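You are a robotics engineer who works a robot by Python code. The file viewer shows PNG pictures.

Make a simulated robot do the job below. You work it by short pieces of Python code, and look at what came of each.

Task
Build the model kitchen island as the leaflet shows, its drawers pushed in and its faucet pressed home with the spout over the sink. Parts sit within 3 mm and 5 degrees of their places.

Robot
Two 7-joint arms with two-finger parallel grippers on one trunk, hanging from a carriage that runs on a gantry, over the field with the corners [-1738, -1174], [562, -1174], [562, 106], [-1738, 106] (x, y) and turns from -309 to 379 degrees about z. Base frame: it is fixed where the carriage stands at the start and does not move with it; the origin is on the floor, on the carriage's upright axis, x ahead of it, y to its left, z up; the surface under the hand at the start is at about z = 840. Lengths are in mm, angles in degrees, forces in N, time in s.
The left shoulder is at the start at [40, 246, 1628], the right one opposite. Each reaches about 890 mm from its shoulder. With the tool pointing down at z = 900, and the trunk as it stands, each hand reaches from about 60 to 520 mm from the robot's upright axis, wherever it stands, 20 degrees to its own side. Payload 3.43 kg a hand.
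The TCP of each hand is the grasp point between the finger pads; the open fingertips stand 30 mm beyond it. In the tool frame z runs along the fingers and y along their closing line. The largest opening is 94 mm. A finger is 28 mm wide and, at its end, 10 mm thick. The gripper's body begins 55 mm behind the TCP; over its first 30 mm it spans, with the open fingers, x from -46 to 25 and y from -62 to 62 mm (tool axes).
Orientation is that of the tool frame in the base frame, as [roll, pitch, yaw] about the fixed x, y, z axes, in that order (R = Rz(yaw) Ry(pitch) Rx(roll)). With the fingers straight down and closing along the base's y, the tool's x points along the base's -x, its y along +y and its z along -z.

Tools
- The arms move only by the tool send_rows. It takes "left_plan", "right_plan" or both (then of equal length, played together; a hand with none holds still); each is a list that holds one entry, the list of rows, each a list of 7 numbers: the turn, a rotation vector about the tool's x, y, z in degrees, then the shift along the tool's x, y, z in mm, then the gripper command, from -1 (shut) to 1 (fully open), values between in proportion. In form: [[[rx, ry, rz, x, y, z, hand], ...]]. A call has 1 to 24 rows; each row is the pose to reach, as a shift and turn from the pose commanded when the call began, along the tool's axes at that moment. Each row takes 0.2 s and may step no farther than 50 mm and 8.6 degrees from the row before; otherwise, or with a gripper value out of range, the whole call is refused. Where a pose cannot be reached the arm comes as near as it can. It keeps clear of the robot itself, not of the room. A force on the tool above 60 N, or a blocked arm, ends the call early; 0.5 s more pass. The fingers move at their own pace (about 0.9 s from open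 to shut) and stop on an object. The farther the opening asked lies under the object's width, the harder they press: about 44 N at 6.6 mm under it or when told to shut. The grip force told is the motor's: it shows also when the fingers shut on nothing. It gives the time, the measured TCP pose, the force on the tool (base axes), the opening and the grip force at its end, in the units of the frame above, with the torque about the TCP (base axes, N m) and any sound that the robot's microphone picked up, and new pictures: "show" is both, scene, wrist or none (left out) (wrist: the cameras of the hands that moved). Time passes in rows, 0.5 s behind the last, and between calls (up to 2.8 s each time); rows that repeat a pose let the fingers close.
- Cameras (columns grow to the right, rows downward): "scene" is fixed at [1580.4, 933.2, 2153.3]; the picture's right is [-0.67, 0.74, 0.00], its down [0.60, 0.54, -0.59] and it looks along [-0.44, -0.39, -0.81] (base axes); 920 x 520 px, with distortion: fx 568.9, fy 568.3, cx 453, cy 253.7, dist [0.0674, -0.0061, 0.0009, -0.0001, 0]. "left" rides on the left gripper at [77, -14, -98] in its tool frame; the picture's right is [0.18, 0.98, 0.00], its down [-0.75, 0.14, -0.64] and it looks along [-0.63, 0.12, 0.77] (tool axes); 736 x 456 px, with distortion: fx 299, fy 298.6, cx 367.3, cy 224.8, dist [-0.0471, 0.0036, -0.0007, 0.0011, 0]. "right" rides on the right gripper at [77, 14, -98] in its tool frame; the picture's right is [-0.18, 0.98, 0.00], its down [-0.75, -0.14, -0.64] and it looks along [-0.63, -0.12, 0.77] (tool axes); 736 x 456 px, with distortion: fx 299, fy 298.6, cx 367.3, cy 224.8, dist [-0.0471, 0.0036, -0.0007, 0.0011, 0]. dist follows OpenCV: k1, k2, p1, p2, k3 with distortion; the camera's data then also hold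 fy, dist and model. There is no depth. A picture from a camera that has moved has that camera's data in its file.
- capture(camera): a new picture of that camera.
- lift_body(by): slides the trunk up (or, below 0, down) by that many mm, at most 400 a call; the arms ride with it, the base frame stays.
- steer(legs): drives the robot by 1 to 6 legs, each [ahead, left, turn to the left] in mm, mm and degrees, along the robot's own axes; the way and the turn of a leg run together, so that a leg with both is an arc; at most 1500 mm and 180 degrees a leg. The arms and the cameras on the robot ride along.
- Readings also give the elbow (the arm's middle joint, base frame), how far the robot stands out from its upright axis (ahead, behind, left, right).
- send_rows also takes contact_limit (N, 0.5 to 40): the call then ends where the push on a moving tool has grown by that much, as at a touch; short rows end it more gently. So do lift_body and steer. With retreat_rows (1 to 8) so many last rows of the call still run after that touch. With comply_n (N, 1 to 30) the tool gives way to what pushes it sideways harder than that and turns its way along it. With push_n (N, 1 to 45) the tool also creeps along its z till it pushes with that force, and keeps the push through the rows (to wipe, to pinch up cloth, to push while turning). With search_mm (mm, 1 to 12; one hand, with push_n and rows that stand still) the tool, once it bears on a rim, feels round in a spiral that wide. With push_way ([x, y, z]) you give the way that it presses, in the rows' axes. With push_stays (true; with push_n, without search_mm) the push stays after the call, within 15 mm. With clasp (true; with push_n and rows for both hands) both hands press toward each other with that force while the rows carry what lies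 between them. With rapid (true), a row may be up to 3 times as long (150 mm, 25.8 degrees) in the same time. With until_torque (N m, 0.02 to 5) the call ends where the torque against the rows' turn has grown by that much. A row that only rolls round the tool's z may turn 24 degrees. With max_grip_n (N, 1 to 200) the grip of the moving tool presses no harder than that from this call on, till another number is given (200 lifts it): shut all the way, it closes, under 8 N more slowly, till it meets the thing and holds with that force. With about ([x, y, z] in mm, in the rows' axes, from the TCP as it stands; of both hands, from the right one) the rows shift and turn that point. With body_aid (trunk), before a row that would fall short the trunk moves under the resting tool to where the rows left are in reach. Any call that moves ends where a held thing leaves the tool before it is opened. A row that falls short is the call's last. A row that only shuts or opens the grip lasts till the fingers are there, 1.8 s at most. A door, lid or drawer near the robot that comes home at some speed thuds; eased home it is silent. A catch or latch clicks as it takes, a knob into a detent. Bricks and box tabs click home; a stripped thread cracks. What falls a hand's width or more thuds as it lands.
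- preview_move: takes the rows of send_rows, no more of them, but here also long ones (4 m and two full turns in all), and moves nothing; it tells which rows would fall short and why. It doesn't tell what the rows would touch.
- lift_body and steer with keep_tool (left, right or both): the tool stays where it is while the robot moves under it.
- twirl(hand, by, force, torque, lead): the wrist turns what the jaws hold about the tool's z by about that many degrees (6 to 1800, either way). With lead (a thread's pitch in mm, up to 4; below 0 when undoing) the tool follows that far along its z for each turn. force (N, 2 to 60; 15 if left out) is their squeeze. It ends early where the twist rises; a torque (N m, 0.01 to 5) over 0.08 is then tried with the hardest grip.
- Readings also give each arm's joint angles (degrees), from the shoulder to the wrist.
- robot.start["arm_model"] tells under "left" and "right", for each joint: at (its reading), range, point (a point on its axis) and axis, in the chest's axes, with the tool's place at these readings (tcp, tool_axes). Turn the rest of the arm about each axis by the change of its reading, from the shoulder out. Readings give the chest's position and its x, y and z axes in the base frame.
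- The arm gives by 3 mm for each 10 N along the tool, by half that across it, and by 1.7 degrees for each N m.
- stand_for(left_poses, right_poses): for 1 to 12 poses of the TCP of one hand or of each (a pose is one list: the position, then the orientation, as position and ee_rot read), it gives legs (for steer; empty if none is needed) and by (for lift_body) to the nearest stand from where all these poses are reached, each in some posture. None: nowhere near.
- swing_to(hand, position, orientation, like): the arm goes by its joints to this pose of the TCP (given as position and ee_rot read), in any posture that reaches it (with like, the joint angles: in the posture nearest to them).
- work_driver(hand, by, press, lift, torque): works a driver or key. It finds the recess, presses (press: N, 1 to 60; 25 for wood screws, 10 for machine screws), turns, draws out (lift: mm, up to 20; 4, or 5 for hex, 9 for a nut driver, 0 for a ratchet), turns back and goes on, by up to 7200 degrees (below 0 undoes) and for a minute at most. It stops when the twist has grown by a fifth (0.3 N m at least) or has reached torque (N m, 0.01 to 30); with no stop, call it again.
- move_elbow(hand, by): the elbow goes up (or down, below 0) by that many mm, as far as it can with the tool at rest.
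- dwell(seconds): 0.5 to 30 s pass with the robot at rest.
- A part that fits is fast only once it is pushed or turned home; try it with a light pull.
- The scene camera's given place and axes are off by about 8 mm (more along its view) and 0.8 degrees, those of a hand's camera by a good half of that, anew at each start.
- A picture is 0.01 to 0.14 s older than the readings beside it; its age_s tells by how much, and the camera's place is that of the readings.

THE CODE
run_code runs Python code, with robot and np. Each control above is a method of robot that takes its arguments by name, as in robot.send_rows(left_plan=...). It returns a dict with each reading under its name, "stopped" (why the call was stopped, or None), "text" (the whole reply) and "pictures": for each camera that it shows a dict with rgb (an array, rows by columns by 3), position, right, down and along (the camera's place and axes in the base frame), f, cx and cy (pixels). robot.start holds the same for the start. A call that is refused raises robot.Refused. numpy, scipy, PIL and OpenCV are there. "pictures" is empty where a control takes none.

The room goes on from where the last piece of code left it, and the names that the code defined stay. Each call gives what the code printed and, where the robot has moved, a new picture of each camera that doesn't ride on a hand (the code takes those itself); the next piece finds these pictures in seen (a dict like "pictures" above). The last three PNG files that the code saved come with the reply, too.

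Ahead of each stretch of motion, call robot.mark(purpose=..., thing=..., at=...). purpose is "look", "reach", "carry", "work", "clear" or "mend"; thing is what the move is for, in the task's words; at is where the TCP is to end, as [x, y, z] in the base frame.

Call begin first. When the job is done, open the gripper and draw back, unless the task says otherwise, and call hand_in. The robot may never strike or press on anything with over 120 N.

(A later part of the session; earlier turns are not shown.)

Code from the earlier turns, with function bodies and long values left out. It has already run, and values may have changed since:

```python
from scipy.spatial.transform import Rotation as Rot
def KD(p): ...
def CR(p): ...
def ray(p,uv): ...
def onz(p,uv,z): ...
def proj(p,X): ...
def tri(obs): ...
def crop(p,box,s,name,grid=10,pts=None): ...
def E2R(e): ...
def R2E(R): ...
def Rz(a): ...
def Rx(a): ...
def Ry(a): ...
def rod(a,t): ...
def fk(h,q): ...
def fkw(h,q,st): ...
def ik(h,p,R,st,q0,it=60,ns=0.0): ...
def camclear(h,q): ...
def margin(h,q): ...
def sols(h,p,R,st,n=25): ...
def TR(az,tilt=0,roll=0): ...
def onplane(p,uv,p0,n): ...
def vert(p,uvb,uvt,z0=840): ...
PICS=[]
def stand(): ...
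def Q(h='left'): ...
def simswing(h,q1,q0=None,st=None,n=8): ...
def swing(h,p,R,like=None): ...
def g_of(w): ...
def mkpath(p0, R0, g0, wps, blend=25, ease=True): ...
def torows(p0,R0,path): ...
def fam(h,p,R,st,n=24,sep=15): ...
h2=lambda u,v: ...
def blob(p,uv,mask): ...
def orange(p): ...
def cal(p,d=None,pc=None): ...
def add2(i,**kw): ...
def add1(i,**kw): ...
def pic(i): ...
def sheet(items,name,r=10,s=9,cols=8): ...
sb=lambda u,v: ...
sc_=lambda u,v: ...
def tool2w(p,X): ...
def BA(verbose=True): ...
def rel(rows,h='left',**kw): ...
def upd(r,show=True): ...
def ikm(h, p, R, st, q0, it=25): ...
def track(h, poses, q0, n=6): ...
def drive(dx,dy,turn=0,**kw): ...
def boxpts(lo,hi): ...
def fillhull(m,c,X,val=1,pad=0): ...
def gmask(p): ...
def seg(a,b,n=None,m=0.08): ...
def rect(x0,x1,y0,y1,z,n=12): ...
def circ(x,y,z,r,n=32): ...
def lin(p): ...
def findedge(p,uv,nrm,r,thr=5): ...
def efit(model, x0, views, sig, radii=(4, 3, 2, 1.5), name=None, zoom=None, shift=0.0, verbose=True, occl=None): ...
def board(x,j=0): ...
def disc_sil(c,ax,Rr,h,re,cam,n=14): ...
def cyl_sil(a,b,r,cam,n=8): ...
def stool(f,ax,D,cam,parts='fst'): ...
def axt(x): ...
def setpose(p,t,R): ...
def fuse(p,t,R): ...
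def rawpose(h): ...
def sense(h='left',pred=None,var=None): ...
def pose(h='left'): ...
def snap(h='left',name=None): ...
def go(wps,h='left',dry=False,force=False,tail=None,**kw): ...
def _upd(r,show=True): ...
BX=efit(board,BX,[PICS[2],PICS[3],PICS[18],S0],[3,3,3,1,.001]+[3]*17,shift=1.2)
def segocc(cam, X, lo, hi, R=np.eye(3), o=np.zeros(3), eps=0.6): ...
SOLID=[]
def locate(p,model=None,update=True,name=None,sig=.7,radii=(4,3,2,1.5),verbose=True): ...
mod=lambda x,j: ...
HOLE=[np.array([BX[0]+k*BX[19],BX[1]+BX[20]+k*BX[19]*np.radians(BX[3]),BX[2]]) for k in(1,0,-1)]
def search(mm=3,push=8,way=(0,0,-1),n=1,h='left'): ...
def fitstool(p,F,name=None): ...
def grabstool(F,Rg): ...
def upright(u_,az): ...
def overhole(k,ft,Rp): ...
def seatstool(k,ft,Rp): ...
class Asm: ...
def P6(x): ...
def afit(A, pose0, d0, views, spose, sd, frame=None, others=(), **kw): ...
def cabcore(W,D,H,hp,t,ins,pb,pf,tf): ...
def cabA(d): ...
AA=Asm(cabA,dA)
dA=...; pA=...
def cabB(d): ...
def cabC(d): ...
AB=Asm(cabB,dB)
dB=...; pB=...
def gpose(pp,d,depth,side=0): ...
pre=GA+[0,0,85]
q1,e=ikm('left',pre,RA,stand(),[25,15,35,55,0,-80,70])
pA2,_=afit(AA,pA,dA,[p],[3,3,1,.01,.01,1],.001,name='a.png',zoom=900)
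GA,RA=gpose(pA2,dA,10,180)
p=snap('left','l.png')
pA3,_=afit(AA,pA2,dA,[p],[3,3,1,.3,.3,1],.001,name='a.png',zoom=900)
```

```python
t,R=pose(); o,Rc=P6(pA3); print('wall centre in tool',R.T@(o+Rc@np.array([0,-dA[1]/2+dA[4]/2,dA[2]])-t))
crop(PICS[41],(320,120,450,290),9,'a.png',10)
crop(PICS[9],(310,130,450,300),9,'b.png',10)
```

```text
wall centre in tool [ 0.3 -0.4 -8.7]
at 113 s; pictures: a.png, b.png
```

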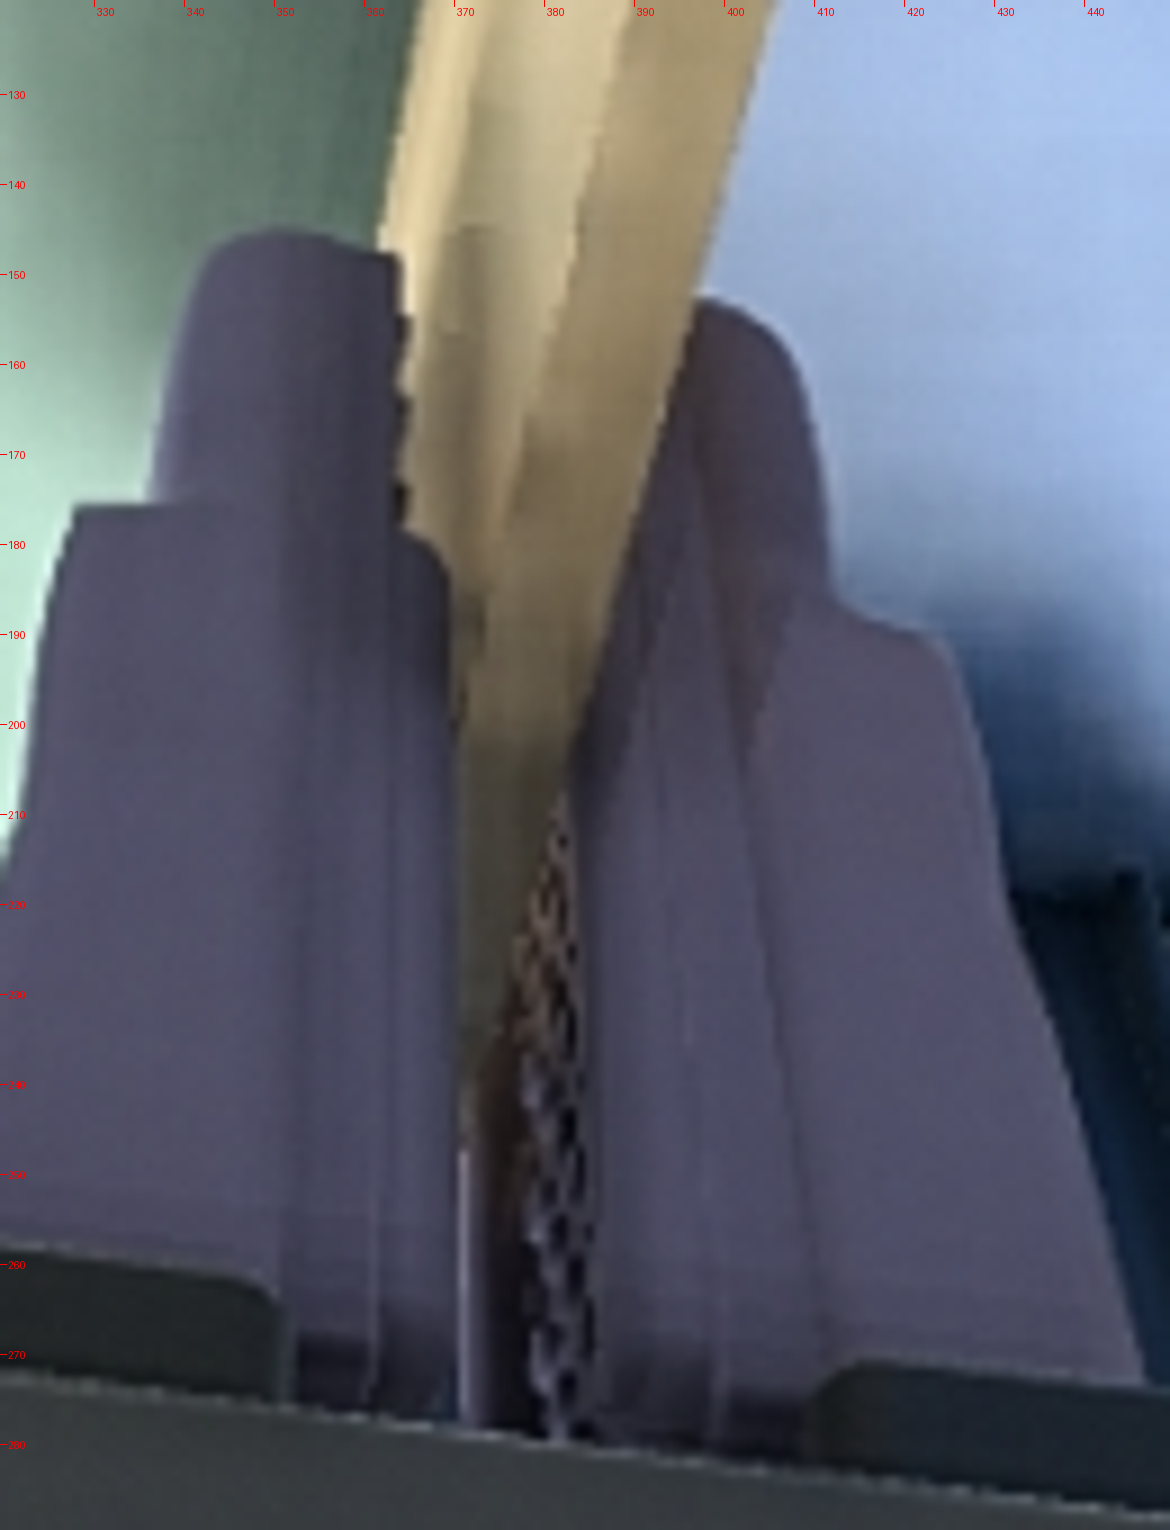

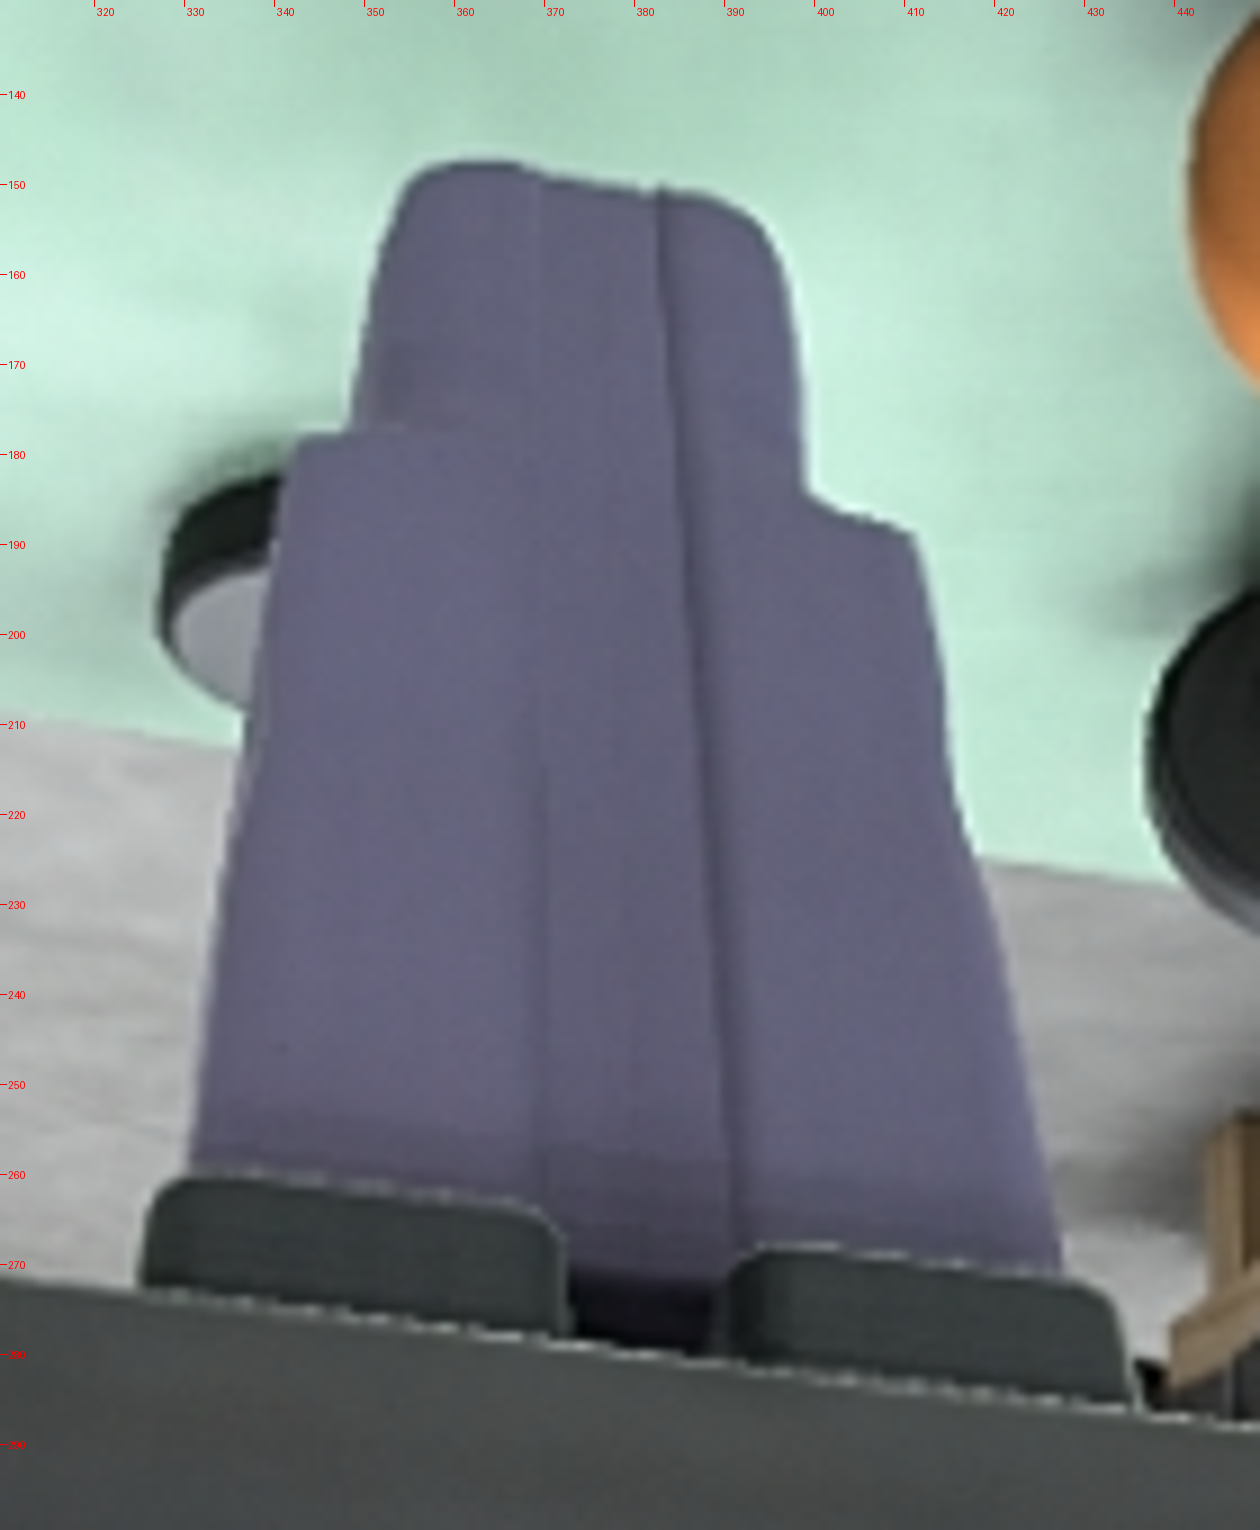

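```python
def inhand(pp):  # world pose (6) -> pose in the tool frame
    t,R=pose(); o,Rc=P6(pp); return R.T@(o-t),R.T@Rc
def held(ih):
    t,R=pose(); e=Rot.from_matrix(R@ih[1]).as_euler('xyz',degrees=True); return np.r_[t+R@ih[0],e]
def tcpfor(ih,pp):
    o,Rc=P6(pp); R=Rc@ih[1].T; return o-R@ih[0],R
ihA=inhand(pA3)
YC=BX[1]+BX[5]/2+1.85
TA=np.array([BX[0]+(BX[8]+BX[9])/2,YC,BX[2],0,0,BX[3]]);TB=np.array([BX[0]+(BX[10]+BX[11])/2,YC,BX[2],0,0,BX[3]]);TC=np.array([BX[0]+(BX[6]+BX[7])/2,YC,BX[2],0,0,BX[3]]); print(TA,TB,TC)
Z=lambda dz,dx=0,dy=0:np.array([dx,dy,dz,0,0,0.])
pt,Rt=tcpfor(ihA,TA); t,R=pose()
wps=[dict(p=t+[0,0,30],v=22),dict(p=t+[-10,40,118],R=Rz(-8)@R),dict(p=pt+[0,-15,106],R=Rt),dict(p=pt+[0,3,70]),dict(p=pt+[0,0,25],v=28)]
go(wps,dry=True);
```

```text
[842.5 381.  855.7   0.    0.   -0. ] [711.9 381.  855.7   0.    0.   -0. ] [963.1 381.  855.7   0.    0.   -0. ]
rows 16 PREVIEW: every row is in reach
at 113 s; pictures: scene
```

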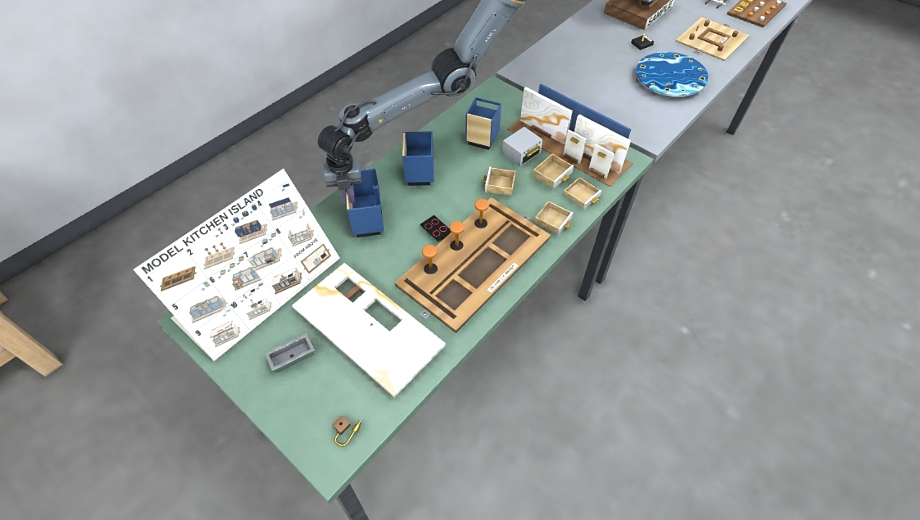

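```python
robot.mark(purpose='carry',thing='sink cabinet to the middle recess',at=list(pt-[0,0,8]))
go(wps)
p=snap('left','l.png'); pH,_=afit(AA,held(ihA),dA,[p],[2,2,2,1,1,1],.001,name='a.png',zoom=900); print('expected',held(ihA).round(2).tolist())
```

```text
t 119.0 stopped: None | L [842.7, 337.3, 1002.4] [179.9, 0.0, 179.9] F [0.9, 0.5, -3.8] w 9.0 43.7 q [60.3, 29.2, 127.5, 88.4, 67.4, -25.0, -151.6] elb [761.3, 82.6, 1374.5]
   est [ 842.9  336.7 1002.7] err [ 0.1 -2.2 -1.7] [ 0.2  0.  -0.1] T [-0.1, -0.02, -0.02]
pic 42 left
fit [841.52, 378.06, 878.91, -0.2, 0.57, -0.04, 149.22, 89.74, 132.34, 23.04, 4.69, 8.0, 8.23, 11.68, 4.21, 4.93, 7.17, 2.47, 5.95, 15.6]
sd  [0.09, 0.07, 0.08, 0.05, 0.04, 0.02, 0.0, 0.0, 0.0, 0.0, 0.0, 0.0, 0.0, 0.0, 0.0, 0.0, 0.0, 0.0, 0.0, 0.0]
views [(263, 0.26, [-0.0, -0.0, -0.0])]
expected [842.65, 379.2, 879.22, 0.19, 0.03, -0.09]
at 119 s; pictures: scene, l.png, a.png
```

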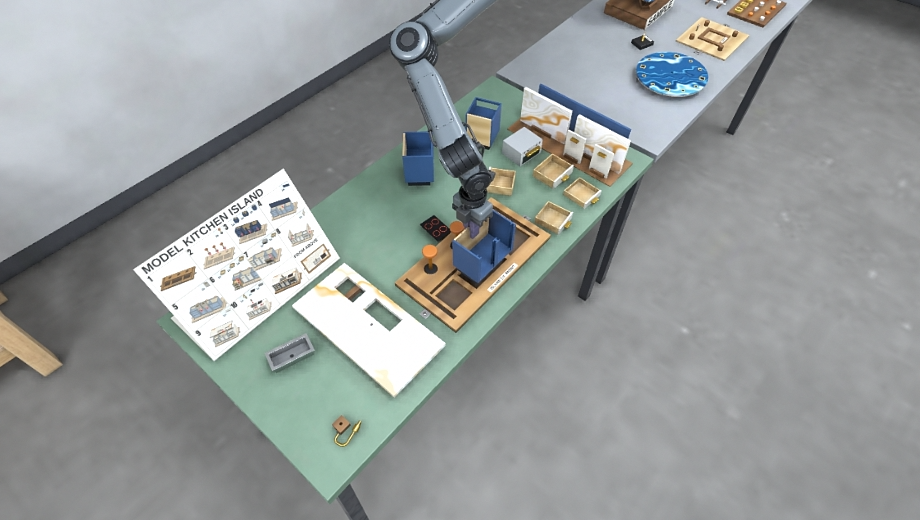

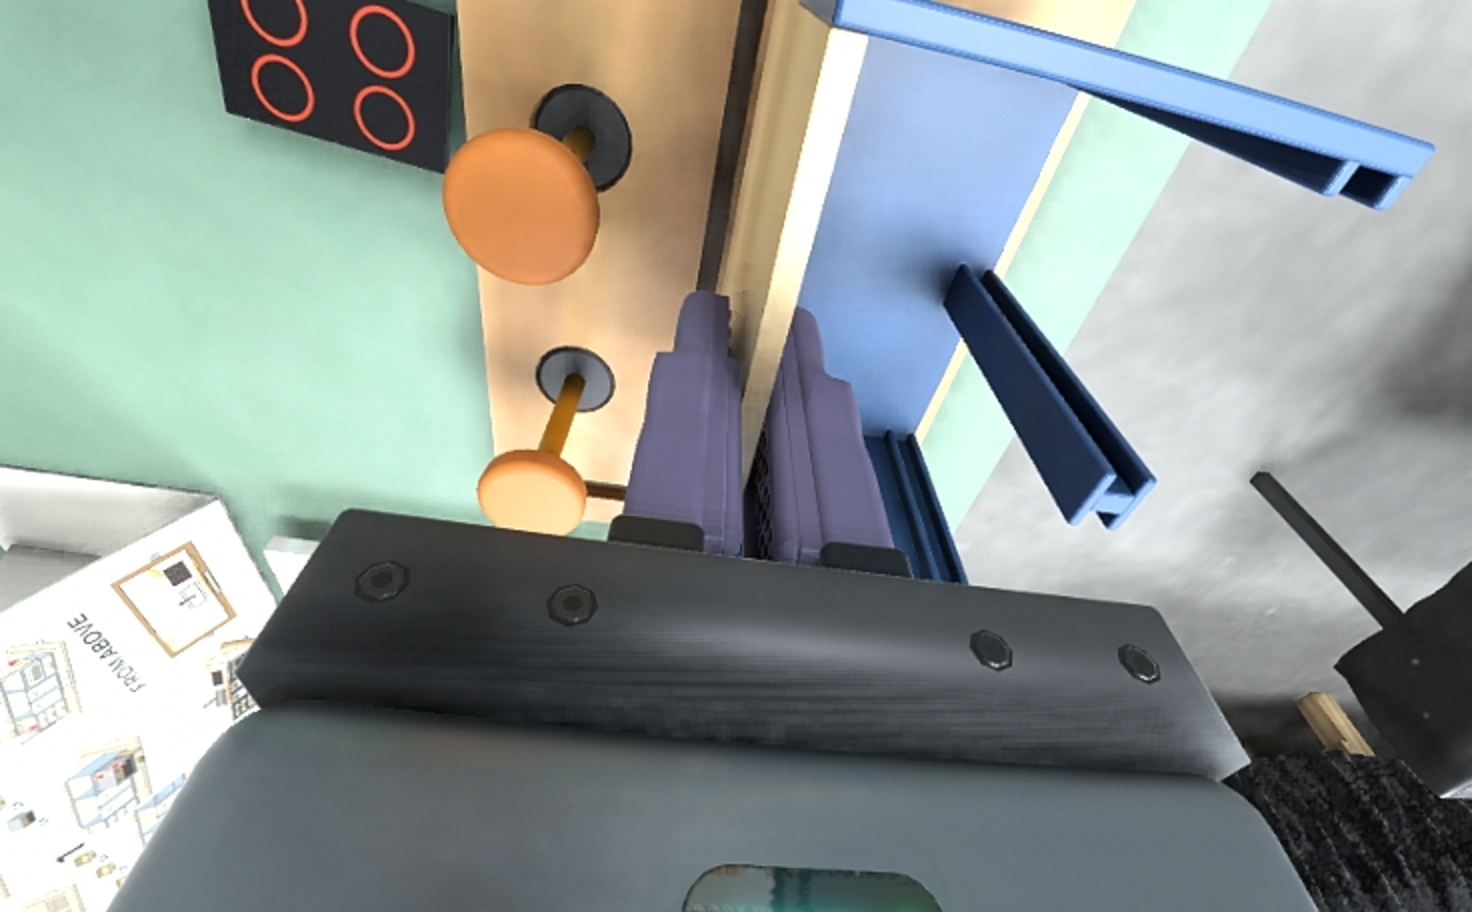

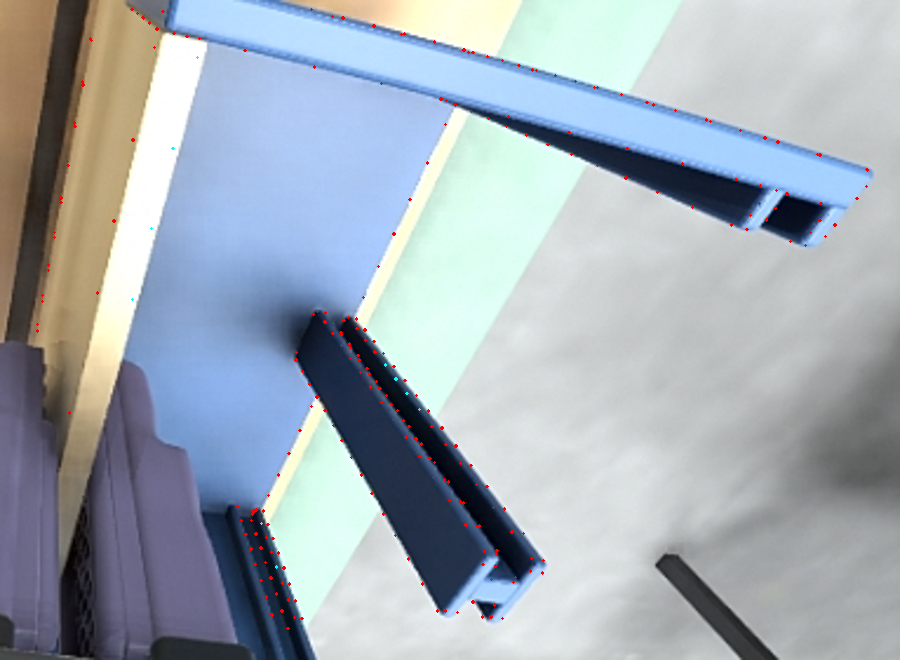

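```python
for k in[26,32,39]: locate(PICS[k],update=False,verbose=False)
def outer(x,j=0): return [l@Rz(BX[3]).T+BX[:3] for l in rect(-x[0],x[0],x[1],x[2],0,24)]
def oc(x,j,X,cam):
    o=np.zeros(len(X),bool)
    for lo,hi in SOLID: o|=segocc(cam,X,lo,hi)
    return o
OX=efit(outer,[210,-112.4,112.4],[PICS[k] for k in(18,26,29,32,35,39)],[2,2,2],occl=oc,radii=(3,2,1.5))
def BM(holes=False):
    L=board(BX); return L[:12]+(L[12:15] if holes else [])+L[15:]+outer(OX)
def maskbox(p,pp,lo,hi,pad=2):
    o,Rc=P6(pp); m=p.get('mask'); m=np.zeros(p['rgb'].shape[:2],np.uint8) if m is None else m.copy(); c=cal(p)
    g=np.array([[x,y,z] for x in np.linspace(lo[0],hi[0],6) for y in np.linspace(lo[1],hi[1],4) for z in np.linspace(lo[2],hi[2],5)])@Rc.T+o
    cc=(g-c['position'])@CR(c).T; g=g[np.hypot(cc[:,0],cc[:,1])<2.2*cc[:,2]]
    fillhull(m,c,g,1,pad); return m
def locate_held(p,A,d,pp,model=None,name=None,**kw):
    q=dict(p); m=np.zeros(p['rgb'].shape[:2],np.uint8)
    for lo,hi,_ in A.fn(d): m|=maskbox(p,pp,lo,hi)
    q['mask']=m; x=locate(q,model if model is not None else BM(),name=name,**kw); setpose(p,*q['tcp']); return x
ihA=inhand(pH); locate_held(p,AA,dA,pH,name='a.png'); print((held(ihA)-TA).round(2).tolist())
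Sx=snap('scene'); pS,_=afit(AA,held(ihA),dA,[Sx],[2,2,.3,.1,.1,.2],.001,name='b.png',zoom=600,radii=(1.5,1.2),others=[((800,290,960),(890,360,1200))]); print((pS-TA).round(2).tolist())
```

```text
fit [209.68, -112.67, 112.15]
sd  [0.05, 0.09, 0.05]
views [(27, 0.07, [0.0, -0.0, -0.0]), (55, 0.03, [-0.0, -0.0, -0.0]), (47, 0.04, [0.0, 0.0, 0.0]), (45, 0.04, [0.0, 0.0, 0.0]), (40, 0.07, [-0.0, 0.0, 0.0]), (70, 0.06, [-0.0, -0.0, -0.0])]
fit [-0.0, -0.78, -0.41, 0.01, 0.01, 0.0]
sd  [0.7, 0.18, 0.28, 0.06, 0.06, 0.05]
views [(35, 0.13, [-0.0, -0.0, -0.0])]
[-1.01, -2.18, 23.56, -0.21, 0.56, -0.02]
pic 43 scene
fit [842.26, 379.33, 879.34, -0.22, 0.52, -0.28, 149.22, 89.74, 132.34, 23.04, 4.69, 8.0, 8.23, 11.68, 4.21, 4.93, 7.17, 2.47, 5.95, 15.6]
sd  [0.31, 0.23, 0.3, 0.09, 0.09, 0.13, 0.0, 0.0, 0.0, 0.0, 0.0, 0.0, 0.0, 0.0, 0.0, 0.0, 0.0, 0.0, 0.0, 0.0]
views [(385, 0.33, [0.0, 0.0, 0.0])]
[-0.29, -1.66, 23.6, -0.22, 0.52, -0.26]
at 119 s; pictures: a.png, b.png
```

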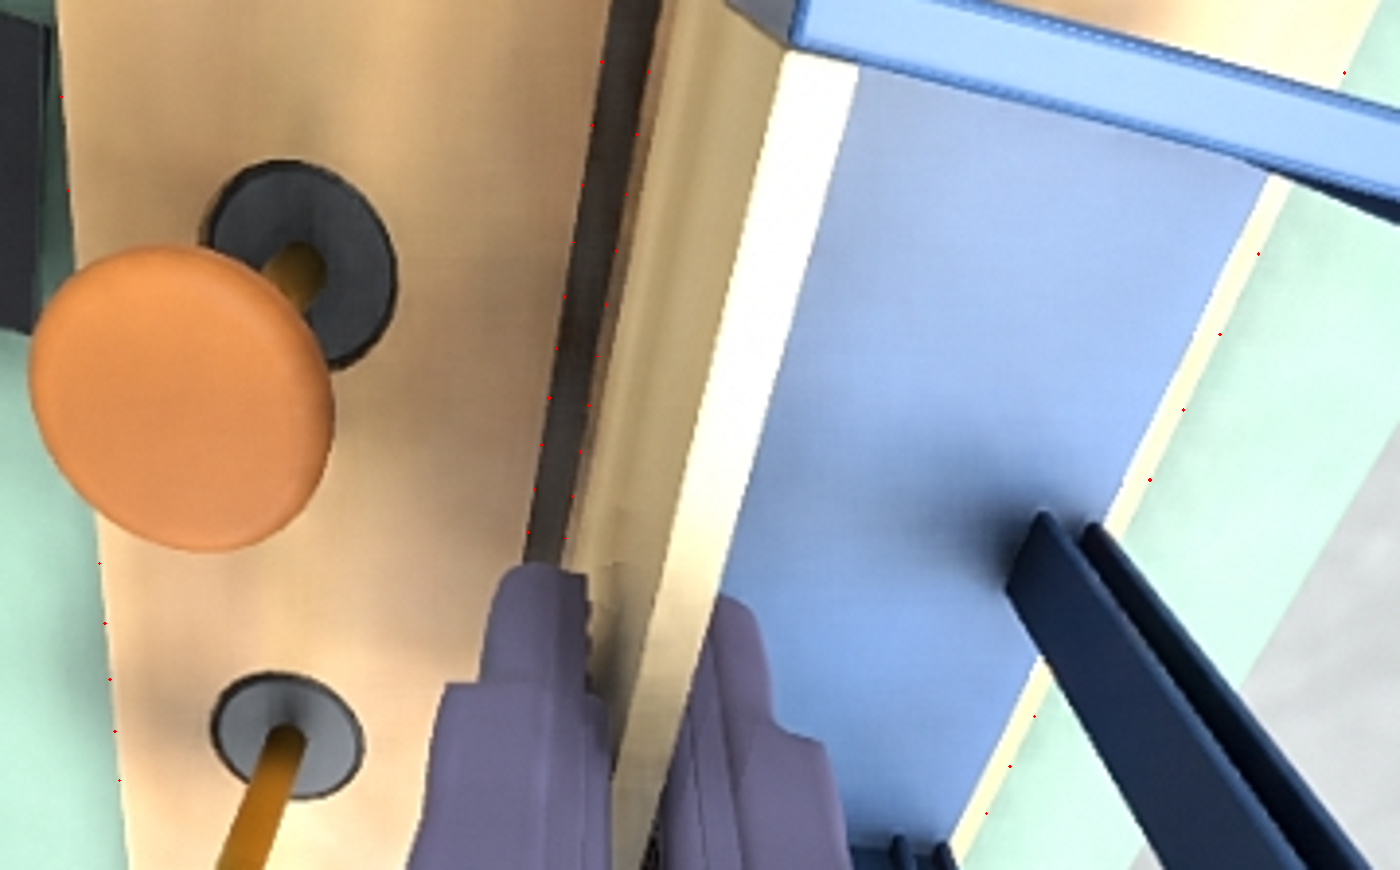

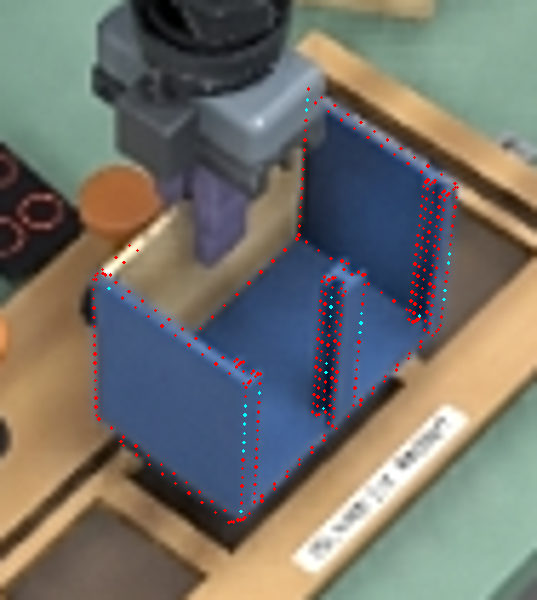

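```python
def lower(ih,T,z1,z2,limit=5,v=4,v1=12):
    p1,R1=tcpfor(ih,T+Z(z1)); p2,R2=tcpfor(ih,T+Z(z2))
    r=go([dict(p=p1,R=R1,v=v1,n=1.5),dict(p=p2,v=v,sm=1)],contact_limit=limit); e=held(ih)-T; print('   held-target',e.round(2).tolist()); return r,e
r,e=lower(ihA,TA,6,-12)
p=snap('left'); pH,_=afit(AA,held(ihA),dA,[p],[1,1,1,.5,.5,.5],.001); ihA=inhand(pH); locate_held(p,AA,dA,pH,BM(True)); print((held(ihA)-TA).round(2).tolist())
```

```text
t 120.8 stopped: stopped in row 5 (left hand): the force on the tool changed by as much as was asked; the commanded pose now lies on the row's line, as far along as the tool got | L [844.2, 340.0, 980.0] [179.9, 0.7, 179.9] F [-0.2, -0.2, -2.9] w 9.0 43.8 q [54.9, 27.4, 127.7, 84.0, 66.5, -29.0, -146.1] elb [749.7, 88.4, 1348.4]
   est [844.6 340.1 980.2] err [ 1.8  1.  12.8] [-0.2 -0.1 -0. ] T [-0.12, -0.03, -0.01]
   held-target [2.16, 0.56, 0.7, -0.18, -0.13, -0.03]
pic 44 left
fit [844.94, 381.88, 856.49, -0.11, -0.22, -0.06, 149.22, 89.74, 132.34, 23.04, 4.69, 8.0, 8.23, 11.68, 4.21, 4.93, 7.17, 2.47, 5.95, 15.6]
sd  [0.09, 0.07, 0.08, 0.05, 0.04, 0.02, 0.0, 0.0, 0.0, 0.0, 0.0, 0.0, 0.0, 0.0, 0.0, 0.0, 0.0, 0.0, 0.0, 0.0]
views [(263, 0.28, [0.0, 0.0, 0.0])]
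fit [0.0, -0.15, 0.03, 0.04, 0.0, -0.0]
sd  [0.7, 0.2, 0.25, 0.07, 0.06, 0.05]
views [(32, 0.2, [0.0, -0.0, 0.0])]
[2.39, 0.95, 0.69, -0.15, -0.22, -0.04]
at 121 s; pictures: scene
```

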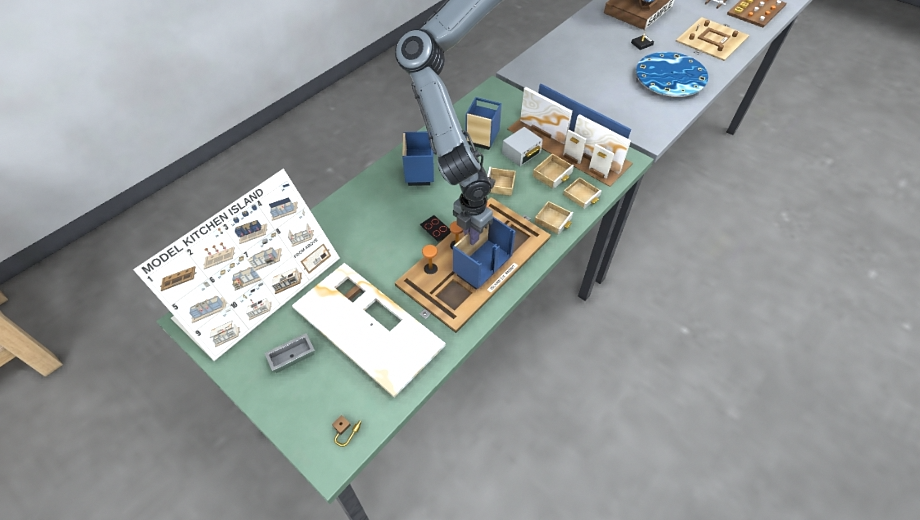

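```python
SOLID.clear()
for H_ in HOLE: SOLID.append(((H_[0]-21,H_[1]-21,931),(H_[0]+21,H_[1]+21,945))); SOLID.append(((H_[0]-7,H_[1]-7,858),(H_[0]+7,H_[1]+7,935)))
def BM(holes=True):
    L=board(BX); return L[:12]+([l+[0,0,1.0] for l in L[12:15]] if holes else [])+L[15:]+outer(OX)
locate_held(p,AA,dA,held(ihA),name='a.png'); print((held(ihA)-TA).round(2).tolist())
Sx=snap('scene'); pS,_=afit(AA,held(ihA),dA,[Sx],[2,2,.3,.1,.1,.2],.001,radii=(1.5,1.2),others=[((800,290,960),(890,360,1200))]); print((pS-TA).round(2).tolist())
```

```text
fit [-1.07, 0.13, -0.58, 0.04, 0.02, 0.01]
sd  [0.19, 0.19, 0.19, 0.07, 0.06, 0.04]
views [(83, 0.28, [-0.0, 0.0, -0.0])]
[3.5, 0.73, 1.24, -0.19, -0.24, -0.05]
pic 45 scene
fit [846.47, 382.51, 857.0, -0.19, -0.28, -0.1, 149.22, 89.74, 132.34, 23.04, 4.69, 8.0, 8.23, 11.68, 4.21, 4.93, 7.17, 2.47, 5.95, 15.6]
sd  [0.3, 0.23, 0.3, 0.09, 0.09, 0.11, 0.0, 0.0, 0.0, 0.0, 0.0, 0.0, 0.0, 0.0, 0.0, 0.0, 0.0, 0.0, 0.0, 0.0]
views [(387, 0.32, [0.0, 0.0, 0.0])]
[3.93, 1.53, 1.26, -0.19, -0.28, -0.08]
at 121 s; pictures: a.png
```

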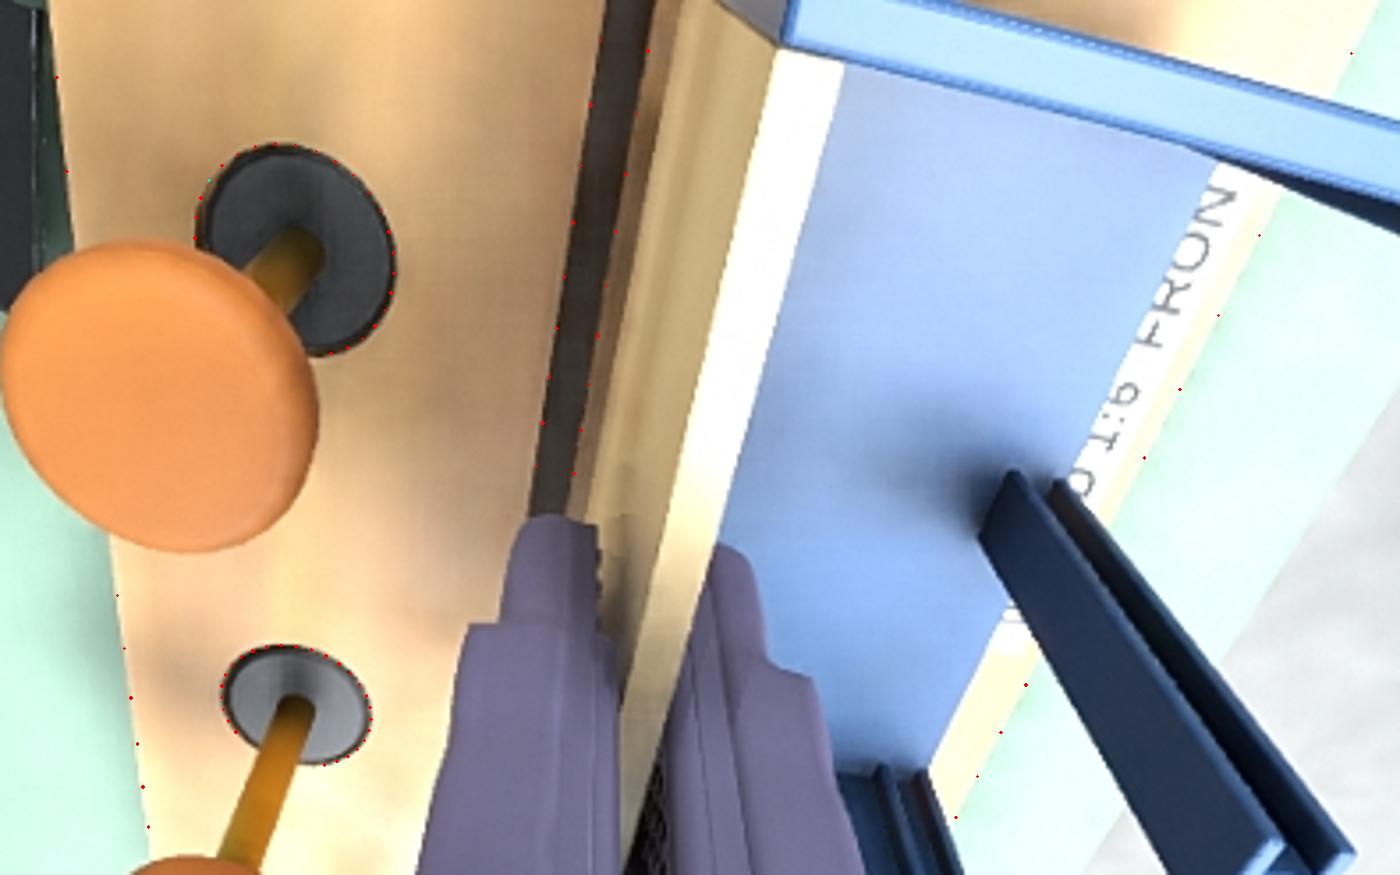

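```python
t,R=pose(); e=held(ihA)-TA; d=np.array([-e[0],-(e[1]+.2),0])
r=go([dict(p=t+d,n=2),dict(p=t+d+[0,0,-13],v=3.5,sm=1)],contact_limit=5)
p=snap('left'); pH,_=afit(AA,held(ihA),dA,[p],[1,1,1,.5,.5,.5],.001); ihA=inhand(pH); locate_held(p,AA,dA,pH); print((held(ihA)-TA).round(2).tolist())
```

```text
t 122.8 stopped: stopped in row 7 (left hand): the force on the tool changed by as much as was asked; the commanded pose now lies on the row's line, as far along as the tool got | L [840.4, 340.4, 971.2] [-180.0, 1.0, 179.9] F [2.2, -0.8, -0.8] w 9.0 43.7 q [51.6, 25.0, 126.3, 83.0, 67.2, -32.6, -142.9] elb [738.5, 88.2, 1335.7]
   est [841.1 339.7 971.6] err [-1.   0.5  3.9] [ 0.  -0.3  0. ] T [-0.06, -0.12, 0.0]
pic 46 left
fit [842.28, 381.31, 847.89, -0.16, -0.58, -0.07, 149.22, 89.74, 132.34, 23.04, 4.69, 8.0, 8.23, 11.68, 4.21, 4.93, 7.17, 2.47, 5.95, 15.6]
sd  [0.09, 0.08, 0.08, 0.05, 0.04, 0.02, 0.0, 0.0, 0.0, 0.0, 0.0, 0.0, 0.0, 0.0, 0.0, 0.0, 0.0, 0.0, 0.0, 0.0]
views [(263, 0.3, [0.0, 0.0, 0.0])]
fit [-0.26, 0.19, -0.26, 0.04, 0.01, 0.02]
sd  [0.18, 0.19, 0.19, 0.07, 0.06, 0.05]
views [(84, 0.32, [-0.0, 0.0, -0.0])]
[0.02, 0.03, -7.63, -0.2, -0.59, -0.07]
at 123 s; pictures: scene
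```

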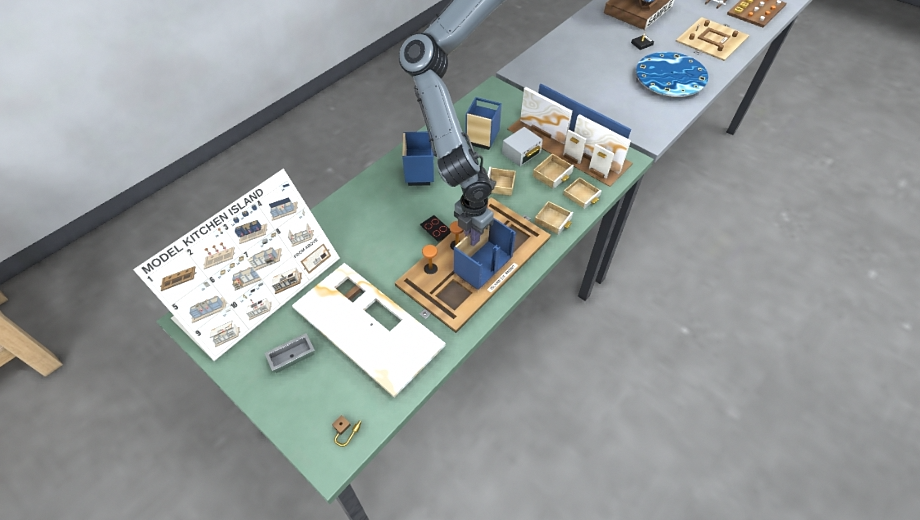

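```python
t,R=pose(); dB[:9]=[109.2,*dA[1:9]]; GB,RB=gpose(pB,dB,10,180)
robot.mark(purpose='clear',thing='sink cabinet',at=list(t+[0,0,70]))
go([dict(p=t,g=g_of(30),n=2),dict(p=t+[0,0,75],v=30)])
p=snap('left'); locate_held(p,AA,dA,TA+Z(-8)); pAf,_=afit(AA,TA+Z(-8),dA,[p],[1,1,1,.1,.1,.5],.001); print('A placed',(pAf-TA).round(2).tolist())
robot.mark(purpose='reach',thing='oven cabinet',at=list(GB))
go([dict(p=GB+[0,0,85],R=RB)])
p=snap('left','l.png')
pB2,dB2=afit(AB,pB,dB,[p],[3,3,1,.01,.01,1],[.5]+[.001]*8+[1,3,3,1],name='a.png',zoom=900)
```

```text
t 124.5 stopped: None | L [839.5, 339.3, 1046.7] [180.0, 0.6, 179.6] F [0.0, -0.3, 0.2] w 30.2 0.2 q [62.0, 27.8, 120.5, 95.1, 75.5, -26.5, -156.8] elb [764.9, 73.1, 1384.8]
   est [ 840.8  338.9 1046.9] err [-0.6 -0.6  0. ] [ 0.   0.3 -0.3] T [0.02, -0.01, -0.02]
pic 47 left
fit [-1.06, 0.06, -0.88, 0.02, 0.0, -0.05]
sd  [0.26, 0.22, 0.29, 0.06, 0.05, 0.06]
views [(82, 0.21, [-0.0, 0.0, -0.0])]
fit [842.29, 381.19, 847.32, -0.03, -0.02, -0.12, 149.22, 89.74, 132.34, 23.04, 4.69, 8.0, 8.23, 11.68, 4.21, 4.93, 7.17, 2.47, 5.95, 15.6]
sd  [0.09, 0.07, 0.13, 0.04, 0.05, 0.04, 0.0, 0.0, 0.0, 0.0, 0.0, 0.0, 0.0, 0.0, 0.0, 0.0, 0.0, 0.0, 0.0, 0.0]
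views [(326, 0.28, [-0.0, 0.0, -0.0])]
A placed [-0.26, 0.21, -8.43, -0.03, -0.02, -0.1]
t 127.3 stopped: None | L [715.4, -43.2, 1048.4] [-179.9, 0.3, -136.5] F [-0.1, 0.0, 0.0] w 30.2 0.1 q [91.9, -23.7, 138.2, 109.9, 43.6, -12.8, -66.8] elb [540.7, -141.8, 1521.2]
   est [ 715.2  -43.5 1048.9] err [-1.  -2.8  0.5] [ 0.1 -0.3  0.3] T [0.0, 0.01, -0.01]
pic 48 left
fit [687.11, -10.31, 841.03, -0.01, -0.0, 42.83, 104.65, 89.74, 132.34, 23.04, 4.69, 8.0, 8.23, 11.68, 4.21, 4.6, 7.32, 65.64, 3.0]
sd  [0.08, 0.11, 0.19, 0.01, 0.01, 0.05, 0.21, 0.0, 0.0, 0.0, 0.0, 0.0, 0.0, 0.0, 0.0, 0.14, 0.27, 0.32, 1.0]
views [(247, 0.24, [0.0, -0.0, 0.0])]
at 127 s; pictures: scene, l.png, a.png
```

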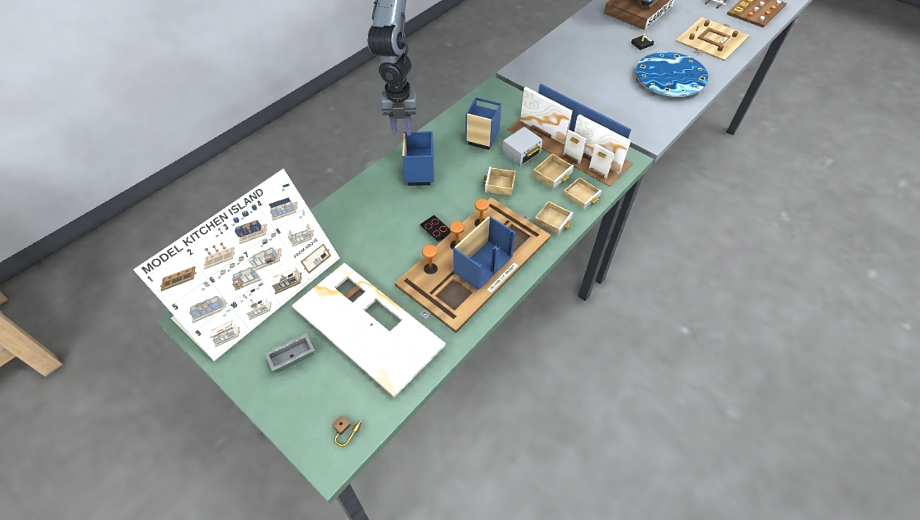

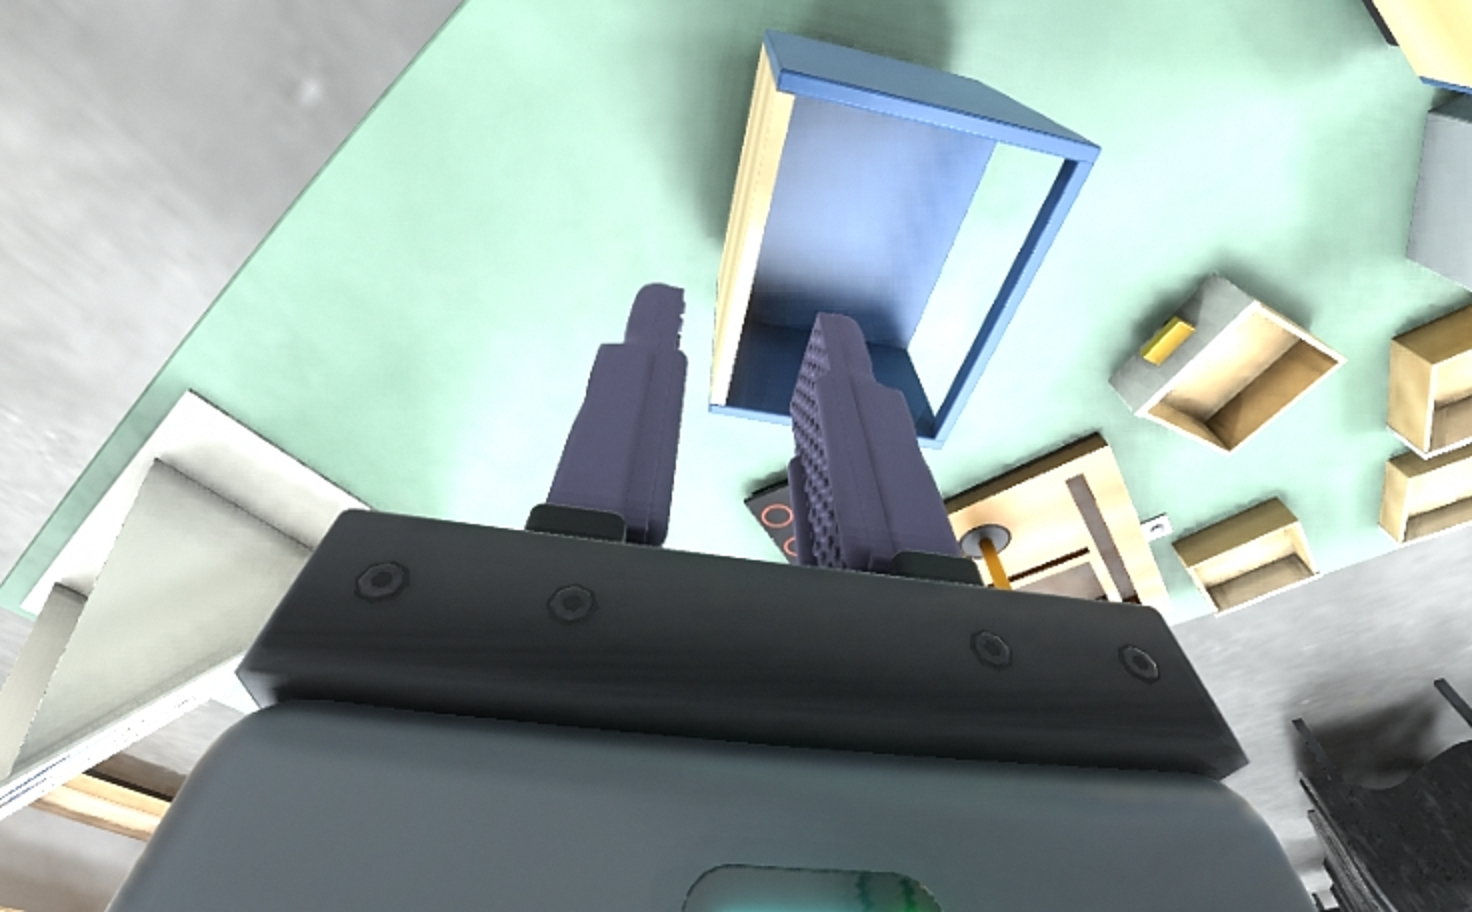

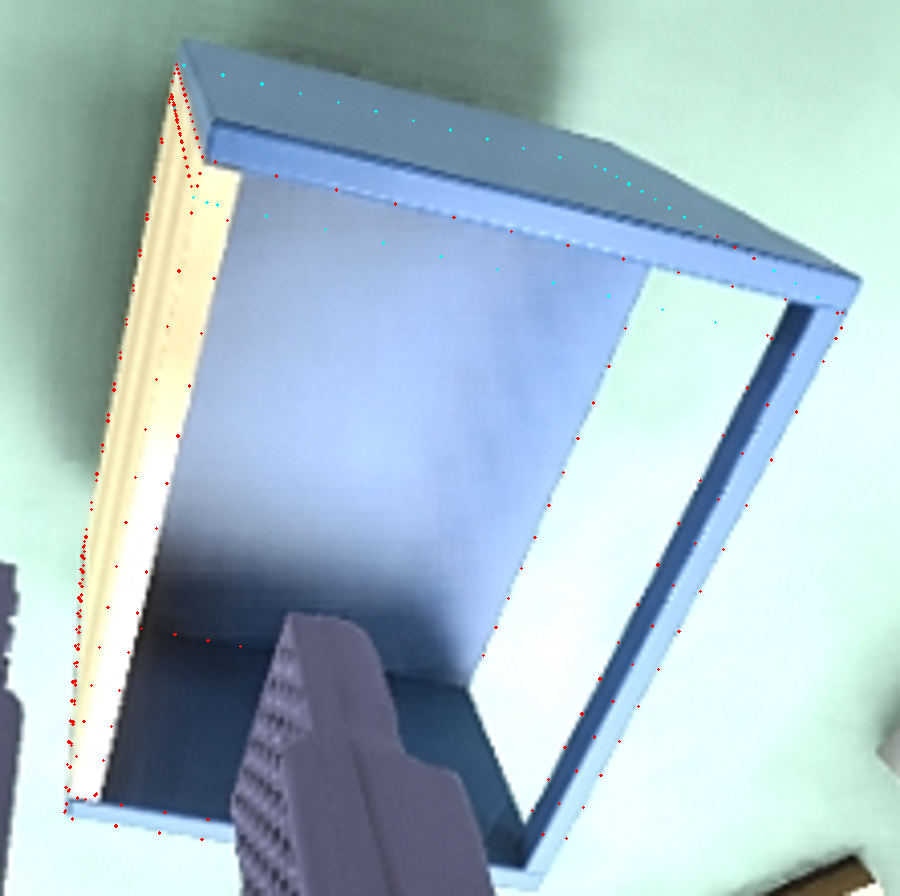

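```python
dB=np.array([109.3,*dA[1:9],4.6,7.5,65.6,3]); p0_=pB2.copy(); p0_[:2]-=2.3*np.array([np.cos(np.radians(43)),np.sin(np.radians(43))])
pB2,dB2=afit(AB,p0_,dB,[p],[2,2,1,.01,.01,1],[.3]+[.001]*8+[.5,1,1,.1],name='a.png',zoom=900,radii=(3,2,1.5))
GB,RB=gpose(pB2,dB2,10,180); ihB=(RB.T@(pB2[:3]-GB),RB.T@P6(pB2)[1]); pt,Rt=tcpfor(ihB,TB)
go([dict(p=GB,R=RB),dict(p=GB+[0,0,30]),dict(p=GB+[-5,40,118],R=Rz(-8)@RB),dict(p=pt+[-10,-15,106],R=Rt),dict(p=pt+[-6,3,70]),dict(p=pt+[0,0,-10])],dry=True);
```

```text
fit [685.39, -11.91, 841.02, -0.01, -0.0, 42.85, 109.33, 89.74, 132.34, 23.04, 4.69, 8.0, 8.23, 11.68, 4.21, 4.59, 7.46, 65.56, 3.0]
sd  [0.06, 0.09, 0.17, 0.01, 0.01, 0.04, 0.16, 0.0, 0.0, 0.0, 0.0, 0.0, 0.0, 0.0, 0.0, 0.12, 0.25, 0.29, 0.1]
views [(284, 0.22, [-0.0, -0.0, -0.0])]
rows 18 PREVIEW: left hand would fall short: row 14, 15 (row 14: joint 5, 7 at its end (1 is at the shoulder); short by 19.0 mm and 2.0 degrees; another posture of the arm reaches the last pose; with body_aid the robot looks for a place from which the rows are in reach)
at 127 s; pictures: scene, a.png
```

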